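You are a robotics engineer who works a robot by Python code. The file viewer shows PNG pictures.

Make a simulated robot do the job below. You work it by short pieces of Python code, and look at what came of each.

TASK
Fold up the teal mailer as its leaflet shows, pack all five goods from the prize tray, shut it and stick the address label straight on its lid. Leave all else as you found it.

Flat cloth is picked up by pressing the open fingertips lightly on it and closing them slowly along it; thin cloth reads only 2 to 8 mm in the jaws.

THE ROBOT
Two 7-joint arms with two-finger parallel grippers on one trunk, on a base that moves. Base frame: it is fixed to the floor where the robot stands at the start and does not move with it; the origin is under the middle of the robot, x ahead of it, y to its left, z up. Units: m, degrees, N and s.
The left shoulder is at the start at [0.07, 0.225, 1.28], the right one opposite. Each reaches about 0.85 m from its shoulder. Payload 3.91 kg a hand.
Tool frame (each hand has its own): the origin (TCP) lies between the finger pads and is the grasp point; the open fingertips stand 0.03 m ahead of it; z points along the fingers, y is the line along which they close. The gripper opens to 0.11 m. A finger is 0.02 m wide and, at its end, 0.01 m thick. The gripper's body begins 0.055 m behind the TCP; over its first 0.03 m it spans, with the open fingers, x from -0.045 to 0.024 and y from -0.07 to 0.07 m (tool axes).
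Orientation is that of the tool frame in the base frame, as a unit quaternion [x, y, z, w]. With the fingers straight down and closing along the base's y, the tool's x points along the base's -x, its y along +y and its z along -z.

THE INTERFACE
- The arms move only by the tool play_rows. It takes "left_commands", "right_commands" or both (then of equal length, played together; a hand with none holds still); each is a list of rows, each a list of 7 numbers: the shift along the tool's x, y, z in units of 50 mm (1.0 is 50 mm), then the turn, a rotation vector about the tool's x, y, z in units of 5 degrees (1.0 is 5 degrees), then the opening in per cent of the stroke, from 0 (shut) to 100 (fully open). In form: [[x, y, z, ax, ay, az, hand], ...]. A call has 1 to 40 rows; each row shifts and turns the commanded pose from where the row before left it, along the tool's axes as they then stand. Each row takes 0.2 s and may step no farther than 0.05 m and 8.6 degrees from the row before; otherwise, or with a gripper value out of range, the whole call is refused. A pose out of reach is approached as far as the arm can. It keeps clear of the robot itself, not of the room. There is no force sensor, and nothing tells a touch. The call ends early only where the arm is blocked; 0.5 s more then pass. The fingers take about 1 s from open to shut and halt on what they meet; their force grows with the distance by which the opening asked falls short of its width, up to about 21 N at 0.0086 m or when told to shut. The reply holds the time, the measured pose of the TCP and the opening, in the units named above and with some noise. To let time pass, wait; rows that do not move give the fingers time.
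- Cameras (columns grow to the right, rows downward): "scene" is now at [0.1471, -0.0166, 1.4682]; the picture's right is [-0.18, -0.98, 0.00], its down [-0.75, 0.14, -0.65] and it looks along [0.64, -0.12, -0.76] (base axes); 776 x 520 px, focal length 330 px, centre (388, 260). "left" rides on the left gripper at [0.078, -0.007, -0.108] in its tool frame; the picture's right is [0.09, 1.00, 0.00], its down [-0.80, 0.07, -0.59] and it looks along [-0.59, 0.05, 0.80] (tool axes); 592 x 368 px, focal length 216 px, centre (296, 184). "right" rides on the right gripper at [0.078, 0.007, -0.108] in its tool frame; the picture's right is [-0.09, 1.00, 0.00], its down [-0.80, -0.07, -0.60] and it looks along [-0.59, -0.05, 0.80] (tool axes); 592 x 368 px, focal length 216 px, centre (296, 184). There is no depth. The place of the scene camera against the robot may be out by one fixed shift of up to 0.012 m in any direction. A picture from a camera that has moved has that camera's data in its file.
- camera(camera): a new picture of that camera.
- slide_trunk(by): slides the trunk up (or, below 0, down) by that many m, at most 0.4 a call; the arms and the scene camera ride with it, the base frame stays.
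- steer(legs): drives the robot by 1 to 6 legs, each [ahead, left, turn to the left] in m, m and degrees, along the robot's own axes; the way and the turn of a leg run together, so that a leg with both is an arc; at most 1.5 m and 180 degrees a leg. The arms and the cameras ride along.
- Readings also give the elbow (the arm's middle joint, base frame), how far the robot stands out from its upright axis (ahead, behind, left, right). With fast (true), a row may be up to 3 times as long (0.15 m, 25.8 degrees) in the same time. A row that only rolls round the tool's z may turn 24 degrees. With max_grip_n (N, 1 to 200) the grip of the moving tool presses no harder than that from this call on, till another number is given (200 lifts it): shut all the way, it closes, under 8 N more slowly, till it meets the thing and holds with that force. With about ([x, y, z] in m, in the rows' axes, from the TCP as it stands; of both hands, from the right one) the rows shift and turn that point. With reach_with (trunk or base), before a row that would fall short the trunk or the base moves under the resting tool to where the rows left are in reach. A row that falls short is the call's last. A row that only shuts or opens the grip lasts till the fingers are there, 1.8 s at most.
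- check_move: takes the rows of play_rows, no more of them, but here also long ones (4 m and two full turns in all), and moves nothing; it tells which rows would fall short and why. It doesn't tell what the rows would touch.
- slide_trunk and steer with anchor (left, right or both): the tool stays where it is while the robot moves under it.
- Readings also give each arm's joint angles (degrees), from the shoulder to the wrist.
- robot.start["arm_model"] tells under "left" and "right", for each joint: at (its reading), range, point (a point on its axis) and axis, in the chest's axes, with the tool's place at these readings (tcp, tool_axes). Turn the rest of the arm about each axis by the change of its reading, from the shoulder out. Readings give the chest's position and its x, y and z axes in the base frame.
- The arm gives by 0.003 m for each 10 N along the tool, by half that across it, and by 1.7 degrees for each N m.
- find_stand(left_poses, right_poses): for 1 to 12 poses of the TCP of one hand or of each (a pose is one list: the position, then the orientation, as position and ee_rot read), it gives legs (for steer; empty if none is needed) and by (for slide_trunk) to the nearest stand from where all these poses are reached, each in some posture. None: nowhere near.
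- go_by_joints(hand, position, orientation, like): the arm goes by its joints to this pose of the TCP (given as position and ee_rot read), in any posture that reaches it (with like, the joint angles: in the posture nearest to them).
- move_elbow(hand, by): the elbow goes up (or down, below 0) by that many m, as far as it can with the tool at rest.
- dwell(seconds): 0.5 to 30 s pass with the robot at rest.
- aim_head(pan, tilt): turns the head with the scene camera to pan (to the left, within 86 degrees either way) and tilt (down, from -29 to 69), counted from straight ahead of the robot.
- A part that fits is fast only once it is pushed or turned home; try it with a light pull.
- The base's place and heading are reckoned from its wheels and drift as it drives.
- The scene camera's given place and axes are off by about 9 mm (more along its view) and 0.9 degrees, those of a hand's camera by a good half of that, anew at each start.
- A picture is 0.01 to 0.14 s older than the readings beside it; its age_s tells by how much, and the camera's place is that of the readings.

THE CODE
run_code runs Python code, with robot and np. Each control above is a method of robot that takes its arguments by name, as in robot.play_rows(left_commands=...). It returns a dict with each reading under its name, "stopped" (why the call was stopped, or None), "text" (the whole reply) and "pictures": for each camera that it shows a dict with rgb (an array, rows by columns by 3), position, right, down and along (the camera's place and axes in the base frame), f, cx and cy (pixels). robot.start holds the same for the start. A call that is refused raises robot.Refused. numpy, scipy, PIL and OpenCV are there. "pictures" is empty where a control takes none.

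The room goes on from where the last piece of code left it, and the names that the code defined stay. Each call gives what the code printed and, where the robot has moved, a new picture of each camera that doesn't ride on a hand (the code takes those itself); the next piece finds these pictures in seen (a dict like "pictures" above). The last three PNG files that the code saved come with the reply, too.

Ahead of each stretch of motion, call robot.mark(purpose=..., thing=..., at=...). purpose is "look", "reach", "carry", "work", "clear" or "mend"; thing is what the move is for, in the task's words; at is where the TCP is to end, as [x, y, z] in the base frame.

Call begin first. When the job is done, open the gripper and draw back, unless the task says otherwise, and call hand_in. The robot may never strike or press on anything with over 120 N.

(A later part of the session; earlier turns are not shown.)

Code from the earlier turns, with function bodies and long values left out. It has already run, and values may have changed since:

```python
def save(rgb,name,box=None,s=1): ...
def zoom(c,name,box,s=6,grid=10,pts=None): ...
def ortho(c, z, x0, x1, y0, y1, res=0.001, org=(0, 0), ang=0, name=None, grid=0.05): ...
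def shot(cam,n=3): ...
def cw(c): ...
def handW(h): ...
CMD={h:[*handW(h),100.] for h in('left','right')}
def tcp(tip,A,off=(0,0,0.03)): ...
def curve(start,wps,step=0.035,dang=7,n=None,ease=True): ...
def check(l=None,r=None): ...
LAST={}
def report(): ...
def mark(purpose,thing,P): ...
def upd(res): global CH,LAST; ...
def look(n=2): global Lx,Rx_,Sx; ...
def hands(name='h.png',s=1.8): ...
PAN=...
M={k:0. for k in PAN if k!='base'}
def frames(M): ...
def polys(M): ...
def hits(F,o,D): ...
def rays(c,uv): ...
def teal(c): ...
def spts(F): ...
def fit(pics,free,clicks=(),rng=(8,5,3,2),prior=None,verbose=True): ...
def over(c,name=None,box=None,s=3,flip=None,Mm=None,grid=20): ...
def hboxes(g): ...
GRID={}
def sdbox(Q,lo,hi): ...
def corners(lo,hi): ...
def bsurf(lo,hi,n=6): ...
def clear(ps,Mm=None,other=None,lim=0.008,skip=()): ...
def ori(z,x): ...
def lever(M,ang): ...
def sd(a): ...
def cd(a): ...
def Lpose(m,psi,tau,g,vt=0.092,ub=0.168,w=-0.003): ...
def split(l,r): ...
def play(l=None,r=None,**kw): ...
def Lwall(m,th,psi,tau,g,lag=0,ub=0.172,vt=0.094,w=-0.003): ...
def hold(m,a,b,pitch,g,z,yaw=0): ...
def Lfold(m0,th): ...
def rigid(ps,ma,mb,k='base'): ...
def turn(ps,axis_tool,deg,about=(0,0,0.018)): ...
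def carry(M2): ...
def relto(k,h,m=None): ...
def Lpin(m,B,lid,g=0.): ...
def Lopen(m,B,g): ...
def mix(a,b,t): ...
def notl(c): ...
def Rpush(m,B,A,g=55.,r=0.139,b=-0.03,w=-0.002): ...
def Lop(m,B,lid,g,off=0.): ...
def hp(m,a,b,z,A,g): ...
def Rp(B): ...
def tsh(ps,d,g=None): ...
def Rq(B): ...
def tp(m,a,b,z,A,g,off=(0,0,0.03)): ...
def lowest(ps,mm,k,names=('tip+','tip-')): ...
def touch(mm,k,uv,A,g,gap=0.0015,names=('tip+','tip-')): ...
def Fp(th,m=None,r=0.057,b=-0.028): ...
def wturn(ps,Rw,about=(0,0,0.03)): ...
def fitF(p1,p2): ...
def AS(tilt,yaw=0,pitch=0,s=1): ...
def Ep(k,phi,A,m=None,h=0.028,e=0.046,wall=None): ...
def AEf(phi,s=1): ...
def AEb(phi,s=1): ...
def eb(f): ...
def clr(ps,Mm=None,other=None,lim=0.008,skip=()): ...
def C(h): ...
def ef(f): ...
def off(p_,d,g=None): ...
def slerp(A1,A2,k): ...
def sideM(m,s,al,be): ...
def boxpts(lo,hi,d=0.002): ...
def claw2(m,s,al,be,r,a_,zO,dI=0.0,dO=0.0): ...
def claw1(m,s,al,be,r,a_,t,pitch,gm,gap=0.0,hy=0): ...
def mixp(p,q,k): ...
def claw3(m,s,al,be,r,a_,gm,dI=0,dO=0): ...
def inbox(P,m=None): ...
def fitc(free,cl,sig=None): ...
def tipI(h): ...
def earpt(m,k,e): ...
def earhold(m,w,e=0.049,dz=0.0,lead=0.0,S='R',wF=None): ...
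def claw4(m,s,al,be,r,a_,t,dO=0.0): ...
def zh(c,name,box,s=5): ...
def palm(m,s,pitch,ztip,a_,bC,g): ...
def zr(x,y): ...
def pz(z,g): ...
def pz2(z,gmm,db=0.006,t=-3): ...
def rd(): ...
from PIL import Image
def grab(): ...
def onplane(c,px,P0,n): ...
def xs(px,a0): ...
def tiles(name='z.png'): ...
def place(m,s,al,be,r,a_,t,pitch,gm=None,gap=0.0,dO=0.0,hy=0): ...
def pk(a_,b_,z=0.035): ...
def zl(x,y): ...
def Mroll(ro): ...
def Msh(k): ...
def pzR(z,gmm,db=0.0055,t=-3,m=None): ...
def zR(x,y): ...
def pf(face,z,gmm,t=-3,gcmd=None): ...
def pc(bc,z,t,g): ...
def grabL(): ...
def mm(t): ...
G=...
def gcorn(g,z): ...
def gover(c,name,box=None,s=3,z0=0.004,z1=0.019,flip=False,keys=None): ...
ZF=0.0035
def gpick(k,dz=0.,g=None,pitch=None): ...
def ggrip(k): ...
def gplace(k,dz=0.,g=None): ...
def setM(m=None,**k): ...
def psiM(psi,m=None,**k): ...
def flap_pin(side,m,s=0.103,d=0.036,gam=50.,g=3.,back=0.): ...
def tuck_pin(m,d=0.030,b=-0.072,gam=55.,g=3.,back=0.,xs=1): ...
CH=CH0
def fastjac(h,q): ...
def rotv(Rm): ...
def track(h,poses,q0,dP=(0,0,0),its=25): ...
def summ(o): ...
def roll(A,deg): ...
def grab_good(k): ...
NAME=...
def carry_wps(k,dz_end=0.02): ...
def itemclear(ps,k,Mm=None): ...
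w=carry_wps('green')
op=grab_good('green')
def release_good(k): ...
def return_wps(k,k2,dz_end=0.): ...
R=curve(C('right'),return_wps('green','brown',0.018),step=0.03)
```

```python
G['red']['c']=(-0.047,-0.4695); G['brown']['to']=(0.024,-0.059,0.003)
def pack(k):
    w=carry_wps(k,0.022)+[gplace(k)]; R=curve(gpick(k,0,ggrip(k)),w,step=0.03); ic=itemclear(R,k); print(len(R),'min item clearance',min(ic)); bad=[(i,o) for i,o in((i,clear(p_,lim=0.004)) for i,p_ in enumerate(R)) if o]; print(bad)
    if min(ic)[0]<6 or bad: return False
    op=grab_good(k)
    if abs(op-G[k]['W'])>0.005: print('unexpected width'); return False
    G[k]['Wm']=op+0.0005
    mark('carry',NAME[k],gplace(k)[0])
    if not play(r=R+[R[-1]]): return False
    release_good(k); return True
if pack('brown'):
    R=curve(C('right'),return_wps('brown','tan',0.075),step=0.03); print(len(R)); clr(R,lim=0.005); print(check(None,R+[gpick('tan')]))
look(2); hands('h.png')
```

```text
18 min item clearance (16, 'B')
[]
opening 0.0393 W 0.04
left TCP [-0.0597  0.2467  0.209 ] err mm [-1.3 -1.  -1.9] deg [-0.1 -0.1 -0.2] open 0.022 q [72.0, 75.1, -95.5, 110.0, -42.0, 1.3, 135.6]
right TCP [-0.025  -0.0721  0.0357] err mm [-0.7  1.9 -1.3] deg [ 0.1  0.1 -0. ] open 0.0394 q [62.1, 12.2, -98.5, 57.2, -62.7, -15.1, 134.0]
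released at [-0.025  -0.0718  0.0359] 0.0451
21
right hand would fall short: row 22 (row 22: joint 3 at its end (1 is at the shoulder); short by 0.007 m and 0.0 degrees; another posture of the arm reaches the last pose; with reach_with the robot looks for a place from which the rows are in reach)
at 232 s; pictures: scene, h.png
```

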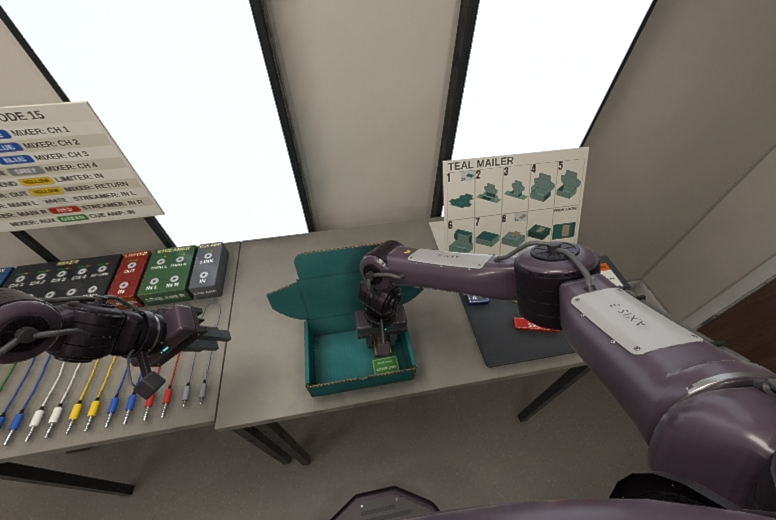

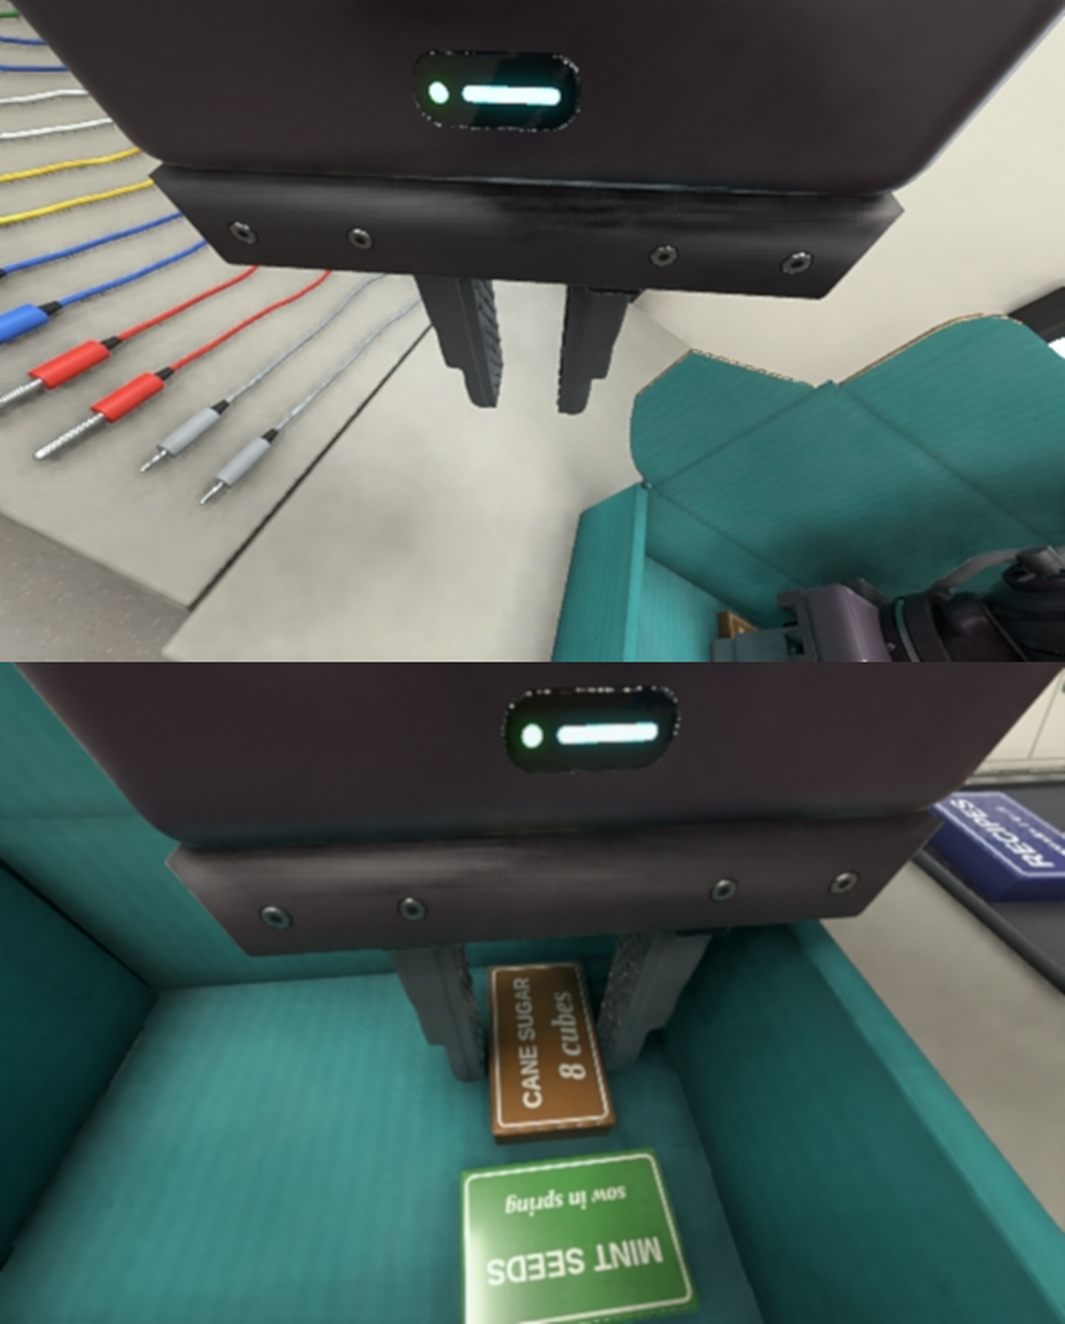

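```python
w=return_wps('brown','red',0.018); R=curve(C('right'),w,step=0.03,dang=7.5); print(len(R)); clr(R,lim=0.005); t=check(None,R+[gpick('red')]); print(t)
if t.startswith('every'):
    mark('reach',NAME['red'],gpick('red')[0]); play(r=R)
look(2); gover(Rx_,'a.png',box=(150,0,450,230),s=4,flip=True,keys=('red','tan','blue'),z1=0.017); over(Sx,'o.png',box=(280,230,460,410),s=5)
```

```text
21
every row is in reach
left TCP [-0.0607  0.2467  0.2102] err mm [-2.3 -1.  -0.7] deg [ 0.  -0.1 -0.2] open 0.022 q [71.9, 75.0, -95.6, 109.7, -41.8, 1.4, 135.4]
right TCP [-0.0474 -0.4686  0.0527] err mm [-0.4  0.9 -2.3] deg [0.  0.1 0. ] open 0.0492 q [70.4, 54.3, -114.1, 61.5, -48.9, 7.4, 27.0]
at 237 s; pictures: scene, a.png, o.png
```

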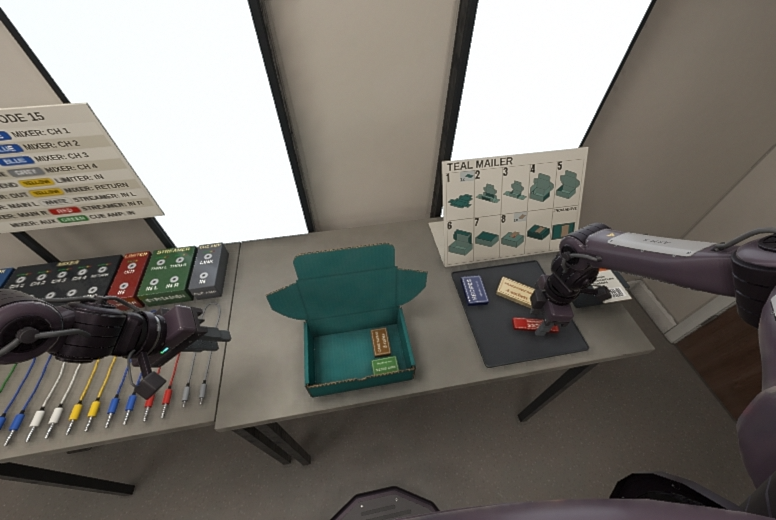

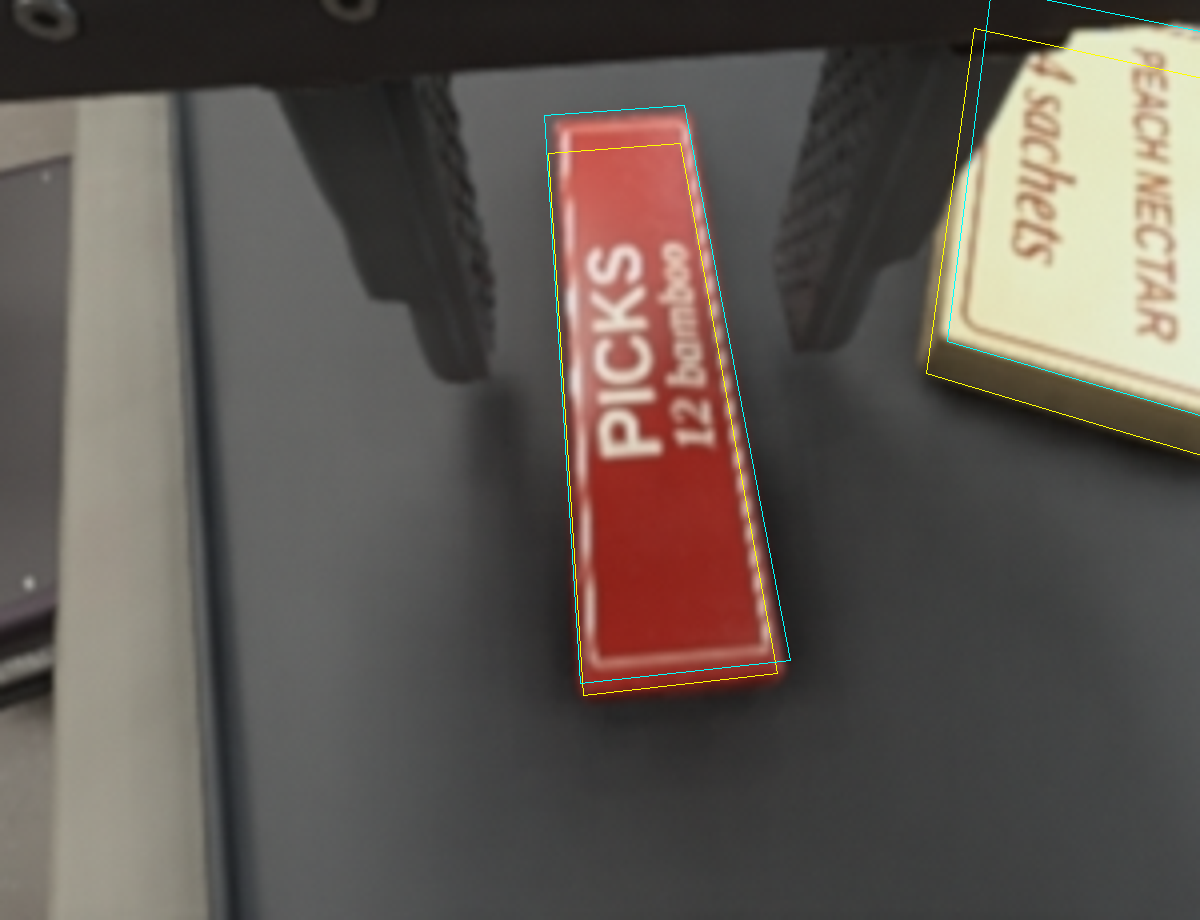

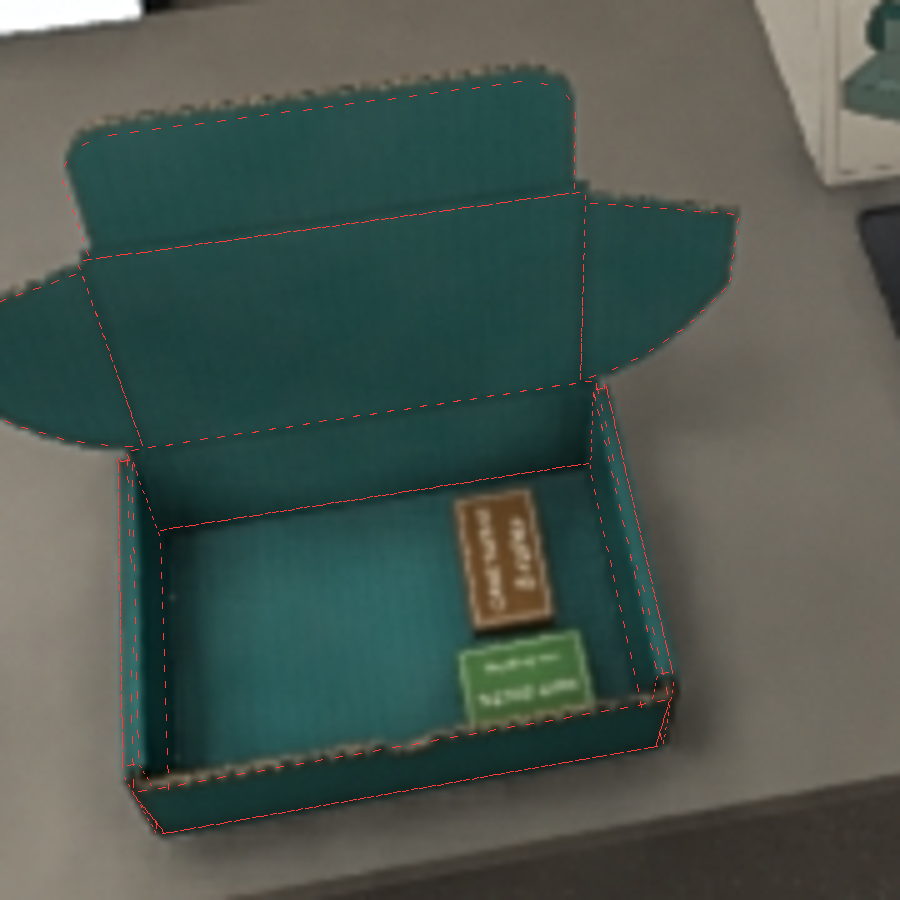

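```python
G['red']['zt']=0.0075; G['red']['to']=(0.006,-0.004,0.003)
if pack('red'):
    w=return_wps('red','tan',0.075); R=curve(C('right'),w,step=0.03,dang=7.5); print(len(R)); clr(R,lim=0.005); print(check(None,R))
look(2); hands('h.png')
```

```text
25 min item clearance (16, 'B')
[]
opening 0.0294 W 0.03
left TCP [-0.0605  0.2479  0.209 ] err mm [-2.1  0.2 -1.9] deg [-0.  -0.1 -0.3] open 0.022 q [72.1, 75.1, -95.5, 110.1, -42.1, 1.3, 135.6]
right TCP [-0.0427 -0.0179  0.0361] err mm [-0.5  0.9 -1.4] deg [ 0.   0.1 -0.1] open 0.0232 q [62.0, 4.8, -100.2, 54.8, -63.4, -15.6, 139.5]
released at [-0.042  -0.0193  0.0367] 0.0351
23
every row is in reach
at 246 s; pictures: scene, h.png
```

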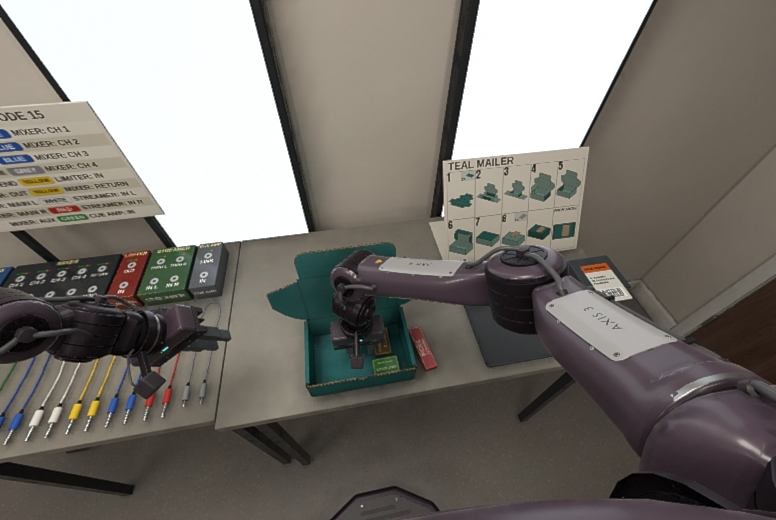

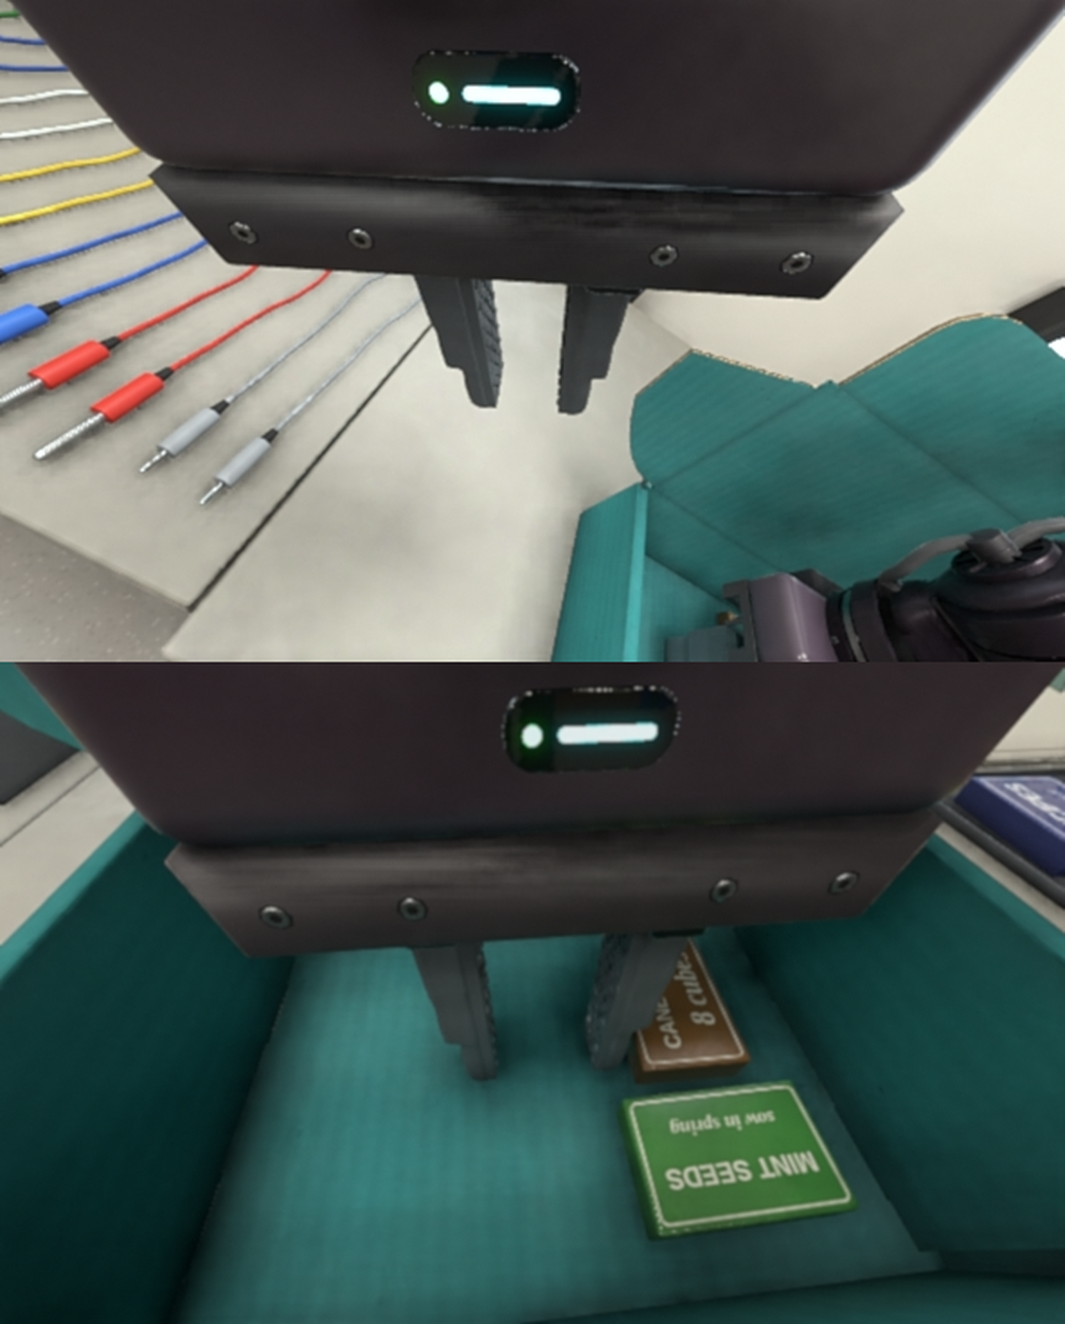

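```python
Sx=shot('scene',8); Sdrop=Sx
zoom(Sx,'a.png',(385,310,465,390),s=12,grid=10)
I=[ortho(cw(Sx),z,-0.14,0.04,-0.24,-0.10,0.00025,grid=0.02) for z in(0.0,0.012)]
Image.fromarray(np.hstack([np.array(i) for i in I])).save('b.png')
over(Sx,'o.png',box=(280,230,460,410),s=5)
```

```text
at 246 s; pictures: a.png, b.png, o.png
```

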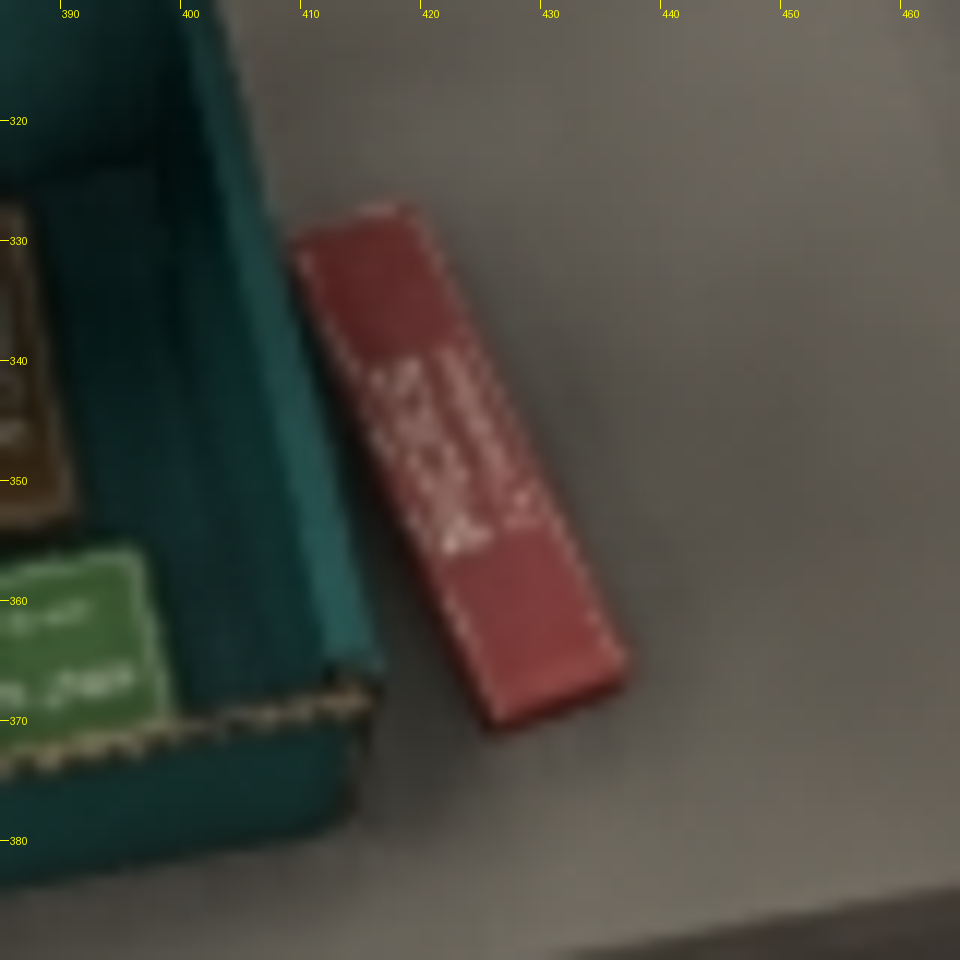

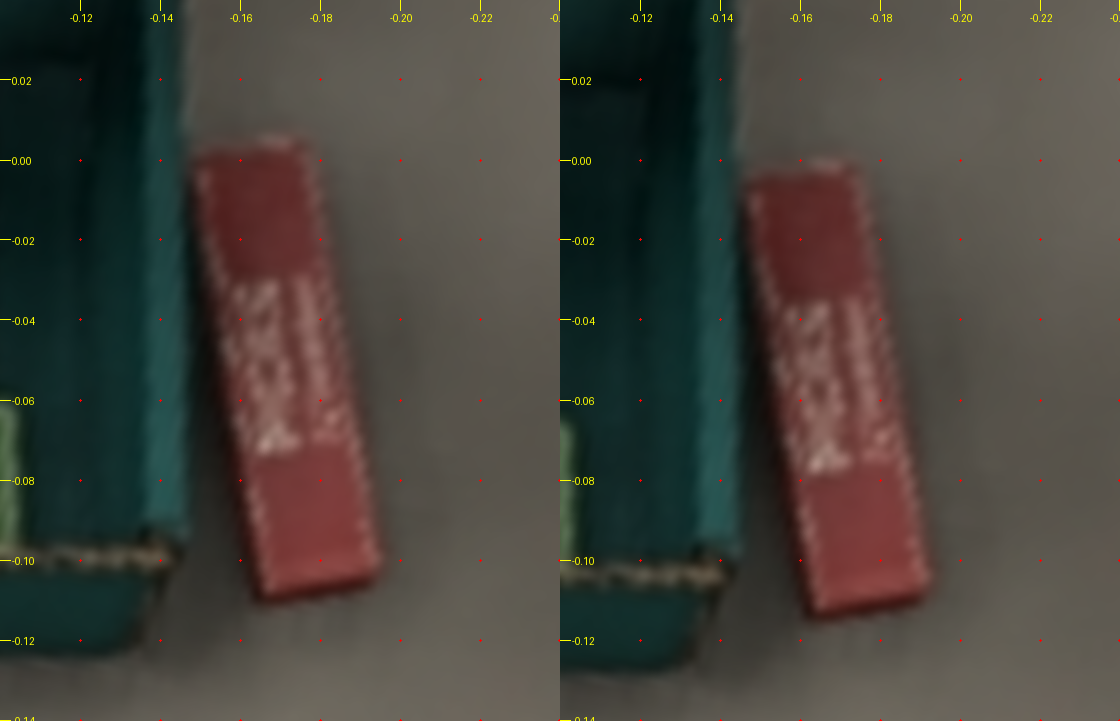

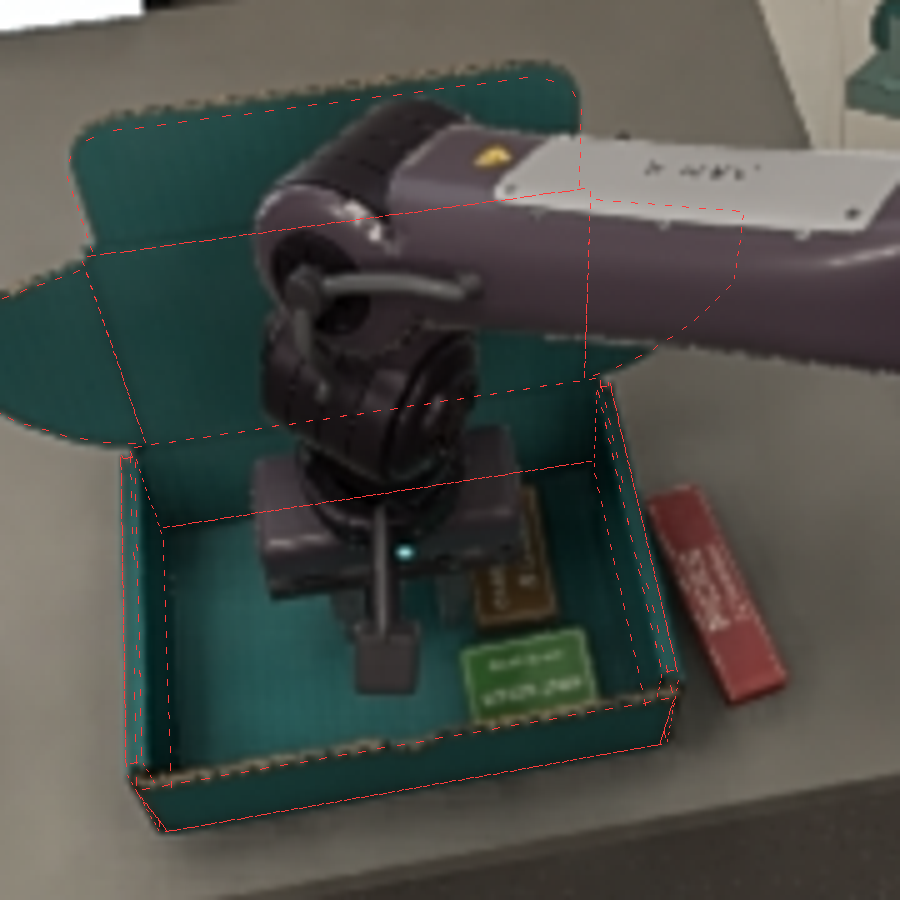

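```python
M['u']=-47.5; M['v']=-15.6; M['lid']=-1.0
G['red'].update(c=(-0.056,-0.169),yaw=9.,z0=0.,z1=0.012)
def redpose(z,g,dv=0.):
    A=AS(3.5,G['red']['yaw'],0,1); return (tcp([G['red']['c'][0],G['red']['c'][1]+dv,z],A),A,float(g))
r0=C('right'); A1=AS(1,4,4,1)
w=[off(r0,(-0.002,0,0.06)),(tcp((-0.054,-0.05,0.106),A1),A1,37.),(tcp((-0.057,-0.15,0.106),A1),A1,37.),redpose(0.07,37,-0.007),redpose(0.03,37,-0.004)]
R=curve(r0,w,step=0.03); print(len(R)); clr(R,lim=0.005); print(clear(redpose(0.002,37,-0.002),lim=0.01)); print(check(None,R+[redpose(0.002,37)]))
mark('mend',NAME['red'],redpose(0.002,37)[0]); play(r=R)
look(3); gover(Rx_,'a.png',box=(150,0,450,230),s=4,flip=True,keys=('red',)); over(Rx_,'o.png',box=(150,0,450,230),s=4,flip=True)
```

```text
12
[('tip+', 'base', 8), ('fin+', 'eFR', 8), ('tip+', 'sR', 7), ('fin+', 'sR', 4), ('body', 'sR', 8), ('fin+', 'pR', 7), ('body', 'pR', 8), ('body', 'iR', 8), ('tip+', 'table', 2), ('tip-', 'table', -1)]
every row is in reach
left TCP [-0.0607  0.2476  0.2092] err mm [-2.3 -0.  -1.7] deg [-0.  -0.1 -0.2] open 0.022 q [72.1, 75.2, -95.5, 110.0, -42.1, 1.4, 135.6]
right TCP [-0.0549 -0.1756  0.0586] err mm [ 0.8 -0.8 -1.3] deg [-0.1  0.3 -0. ] open 0.041 q [64.6, 34.9, -99.9, 79.2, -59.9, -12.8, 123.3]
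at 249 s; pictures: scene, a.png, o.png
```

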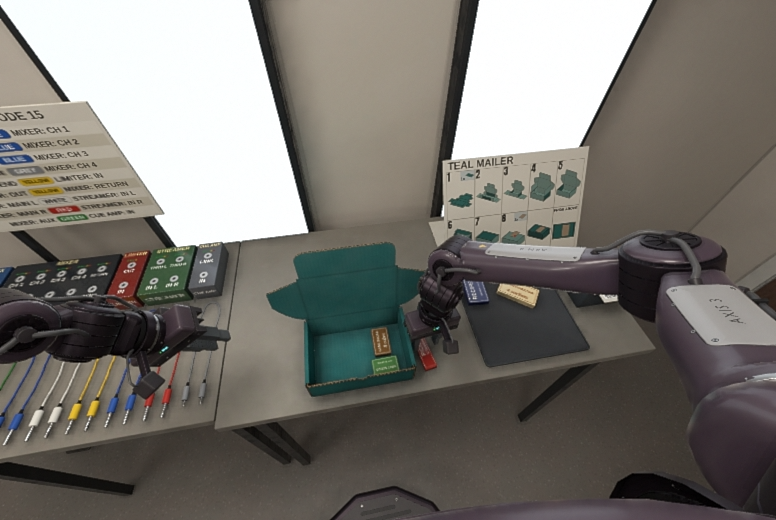

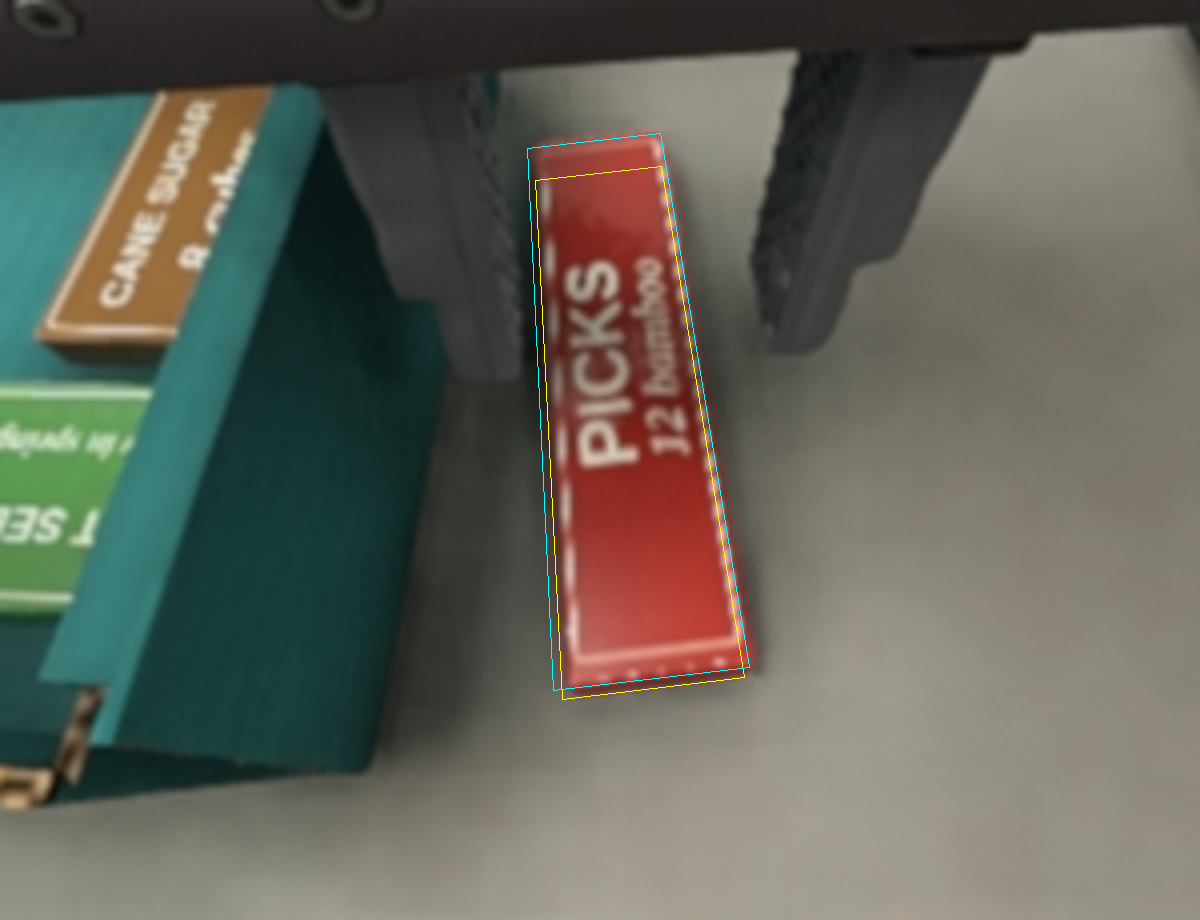

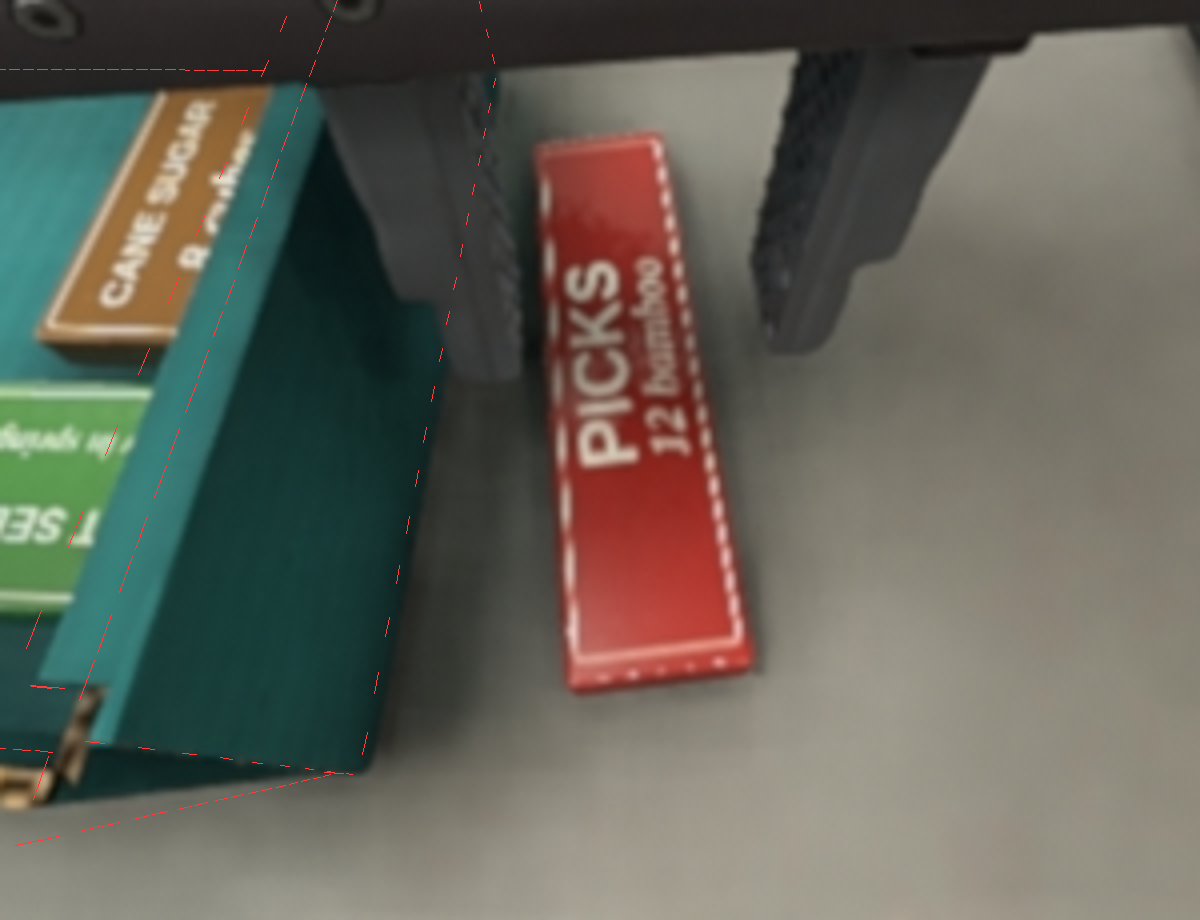

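```python
p_=redpose(0.003,37,-0.002)
play(r=[mixp(C('right'),p_,0.5),mixp(C('right'),p_,0.87),p_,p_])
play(r=[redpose(0.003,20,-0.002)],quiet=True); print(LAST['right_opening'])
Rg0=shot('right',2)
A1=AS(1,4,2,1)
R=curve(C('right'),[redpose(0.05,20,-0.009),(tcp((-0.052,-0.160,0.108),A1),A1,20.)],step=0.03)
mark('mend',NAME['red'],gplace('red')[0]); play(r=R)
Rg1=shot('right',2)
save(np.hstack([Rg0['rgb'][::-1,::-1][130:330,200:400],Rg1['rgb'][::-1,::-1][130:330,200:400]]),'a.png',s=4)
```

```text
left TCP [-0.0607  0.2477  0.2093] err mm [-2.3  0.  -1.6] deg [-0.  -0.1 -0.3] open 0.022 q [72.1, 75.2, -95.5, 110.0, -42.1, 1.4, 135.6]
right TCP [-0.0558 -0.1732  0.032 ] err mm [-0.1 -0.4 -1. ] deg [-0.1  0.3 -0.1] open 0.0409 q [61.9, 32.2, -100.6, 74.1, -56.8, -12.8, 120.9]
0.0289
left TCP [-0.0605  0.2477  0.2091] err mm [-2.1  0.  -1.8] deg [-0.  -0.1 -0.2] open 0.022 q [72.3, 75.3, -95.4, 110.1, -42.3, 1.5, 135.7]
right TCP [-0.0534 -0.1596  0.1372] err mm [-0.4  1.  -0.8] deg [-0.1  0.1  0.3] open 0.0289 q [70.8, 37.2, -95.4, 90.9, -70.7, -16.3, 137.6]
at 253 s; pictures: scene, a.png
```

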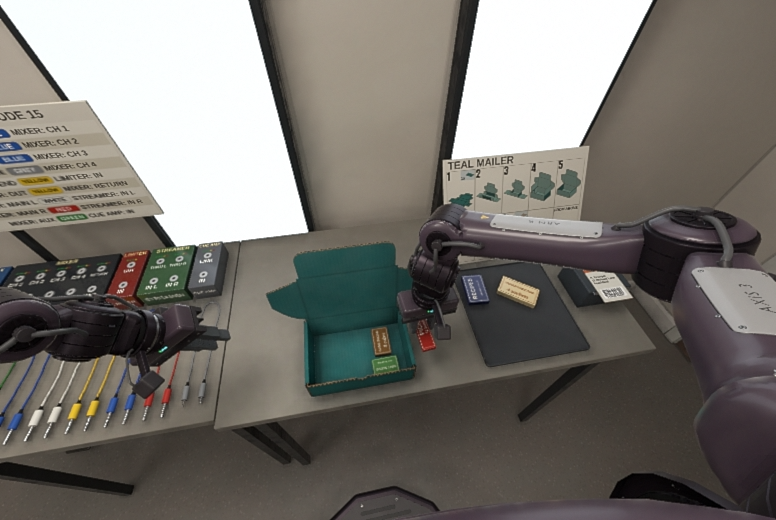

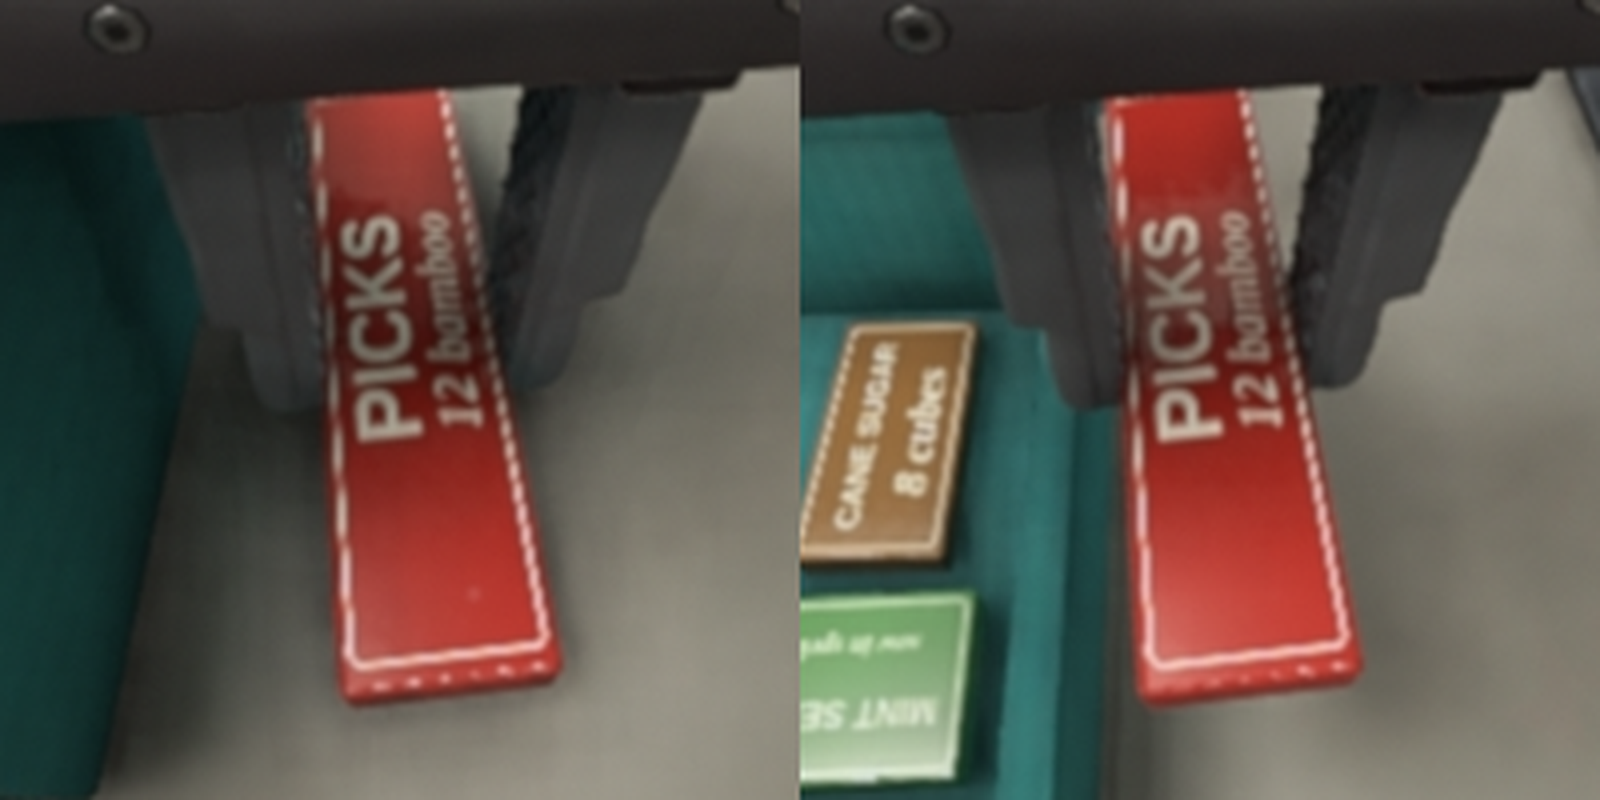

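```python
G['red'].update(zt=0.0062,Wm=0.0295,to=(0.006,-0.004,0.003))
A2=AS(0,0,3,1); Pp=gplace('red',0,20); tip=Pp[0]+Pp[1]@np.array([0,0,0.03])
R=curve(C('right'),[(tcp([tip[0]-0.006,tip[1]-0.03,0.108],A2),A2,20.),gplace('red',0.07,20),gplace('red',0.02,20),Pp],step=0.03); print(len(R),min(itemclear(R,'red')))
mark('carry',NAME['red'],Pp[0]); play(r=R+[R[-1]]); print(LAST['right_opening'])
if LAST['right_opening']>0.027: release_good('red')
look(2); hands('h.png')
```

```text
10 (16, 'B')
left TCP [-0.0604  0.2482  0.209 ] err mm [-2.   0.6 -1.9] deg [-0.  -0.1 -0.2] open 0.022 q [72.2, 75.2, -95.4, 110.2, -42.2, 1.3, 135.7]
right TCP [-0.0416 -0.0228  0.0348] err mm [-0.1 -3.2 -1.4] deg [ 0.1 -0.   0. ] open 0.0289 q [62.1, 5.3, -100.3, 55.2, -63.2, -15.5, 139.4]
0.0289
released at [-0.0426 -0.0207  0.035 ] 0.035
at 256 s; pictures: scene, h.png
```

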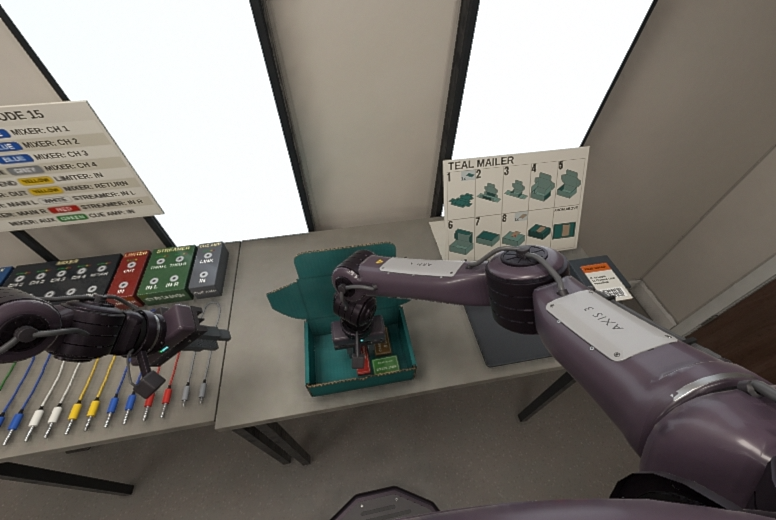

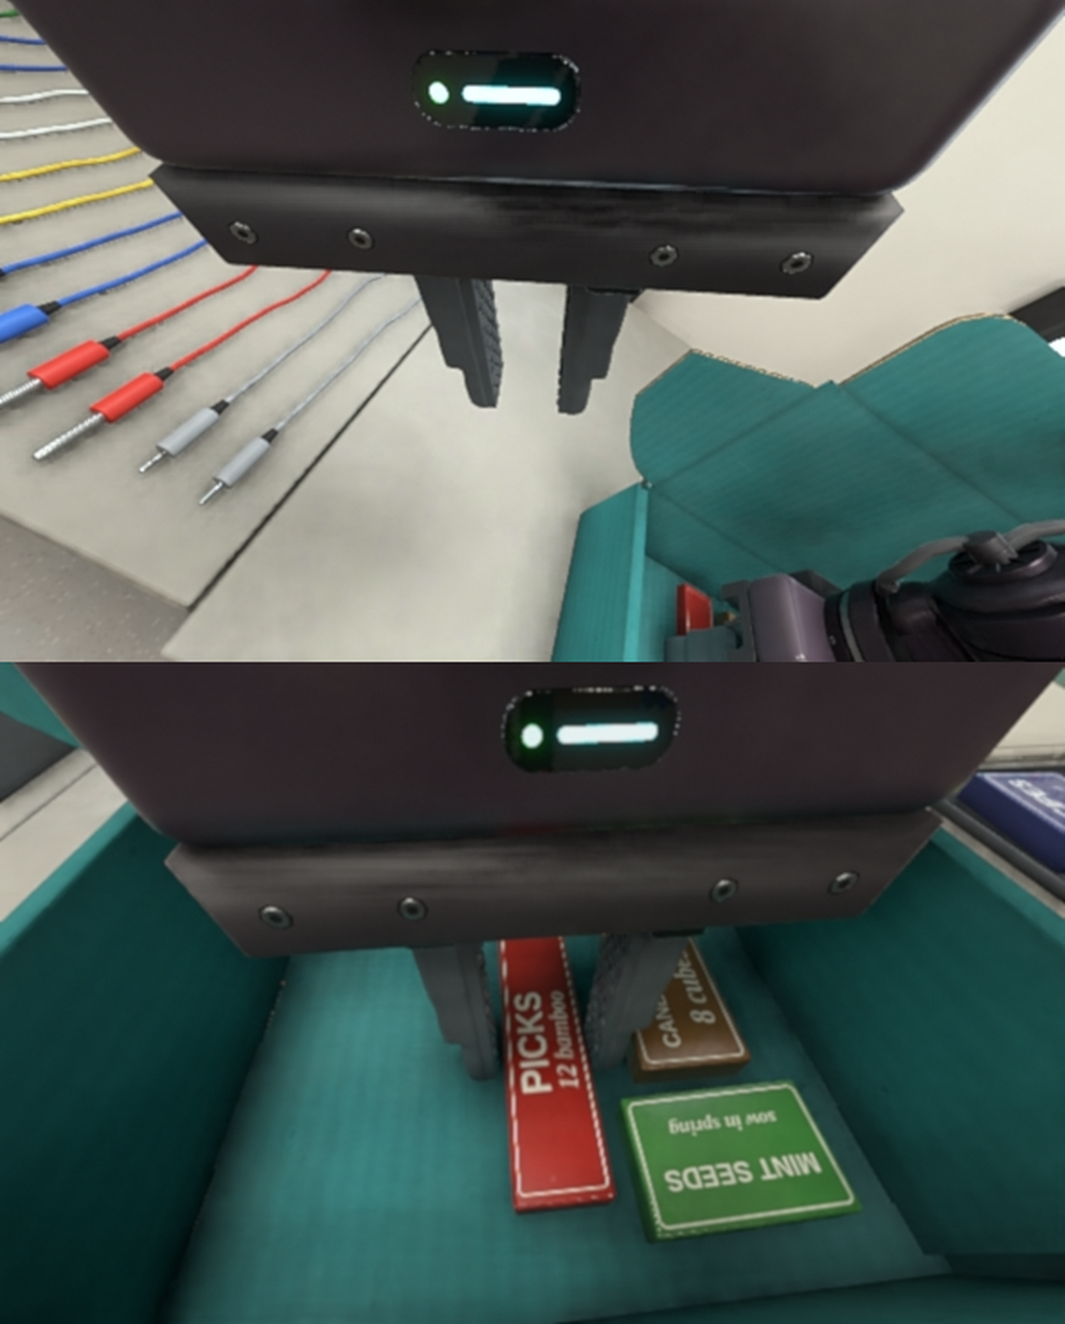

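```python
G['tan']['zt']=0.0058
w=return_wps('red','tan',0.078); R=curve(C('right'),w,step=0.03,dang=7.5); print(len(R)); clr(R,lim=0.005); t=check(None,R); print(t)
def trunk(by,**kw):
    z0=CH[0][2]; res=robot.slide_trunk(by=by,**kw); upd(res); d=CH[0][2]-z0; print('trunk moved',round(d,4),res['stopped'],res['trunk travel left (down, up)'])
    anch=kw.get('anchor','')
    for h in('left','right'):
        if anch not in(h,'both'): CMD[h][0]=CMD[h][0]+np.array([0,0,by])
    report()
if t.startswith('every'):
    mark('reach',NAME['tan'],gpick('tan')[0]); play(r=R); trunk(-0.055)
look(2); gover(Rx_,'a.png',box=(150,0,450,230),s=4,flip=True,keys=('tan','blue'),z1=0.018); over(Sx,'o.png',box=(260,230,470,430),s=4.5)
```

```text
23
every row is in reach
left TCP [-0.0596  0.2464  0.209 ] err mm [-1.2 -1.3 -1.9] deg [-0.  -0.2 -0.1] open 0.022 q [72.1, 75.2, -95.5, 110.1, -42.0, 1.4, 135.5]
right TCP [ 0.0574 -0.4676  0.1119] err mm [ 1.4  0.4 -1.9] deg [-0.2 -0.   0.3] open 0.0758 q [75.5, 34.5, -117.6, 30.2, -59.4, 23.0, 43.9]
trunk moved -0.0565 None [-0.861, 0.079]
left TCP [-0.0603  0.2469  0.1557] err mm [-1.9 -0.8 -0.2] deg [-0.1 -0.1 -0.2] open 0.022 q [73.9, 75.2, -97.4, 110.1, -41.7, 1.6, 135.8]
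right TCP [ 0.0577 -0.4675  0.0581] err mm [ 1.7  0.5 -0.7] deg [-0.2  0.1  0.2] open 0.0758 q [76.0, 34.9, -118.3, 31.3, -59.0, 23.0, 44.7]
at 263 s; pictures: scene, a.png, o.png
```

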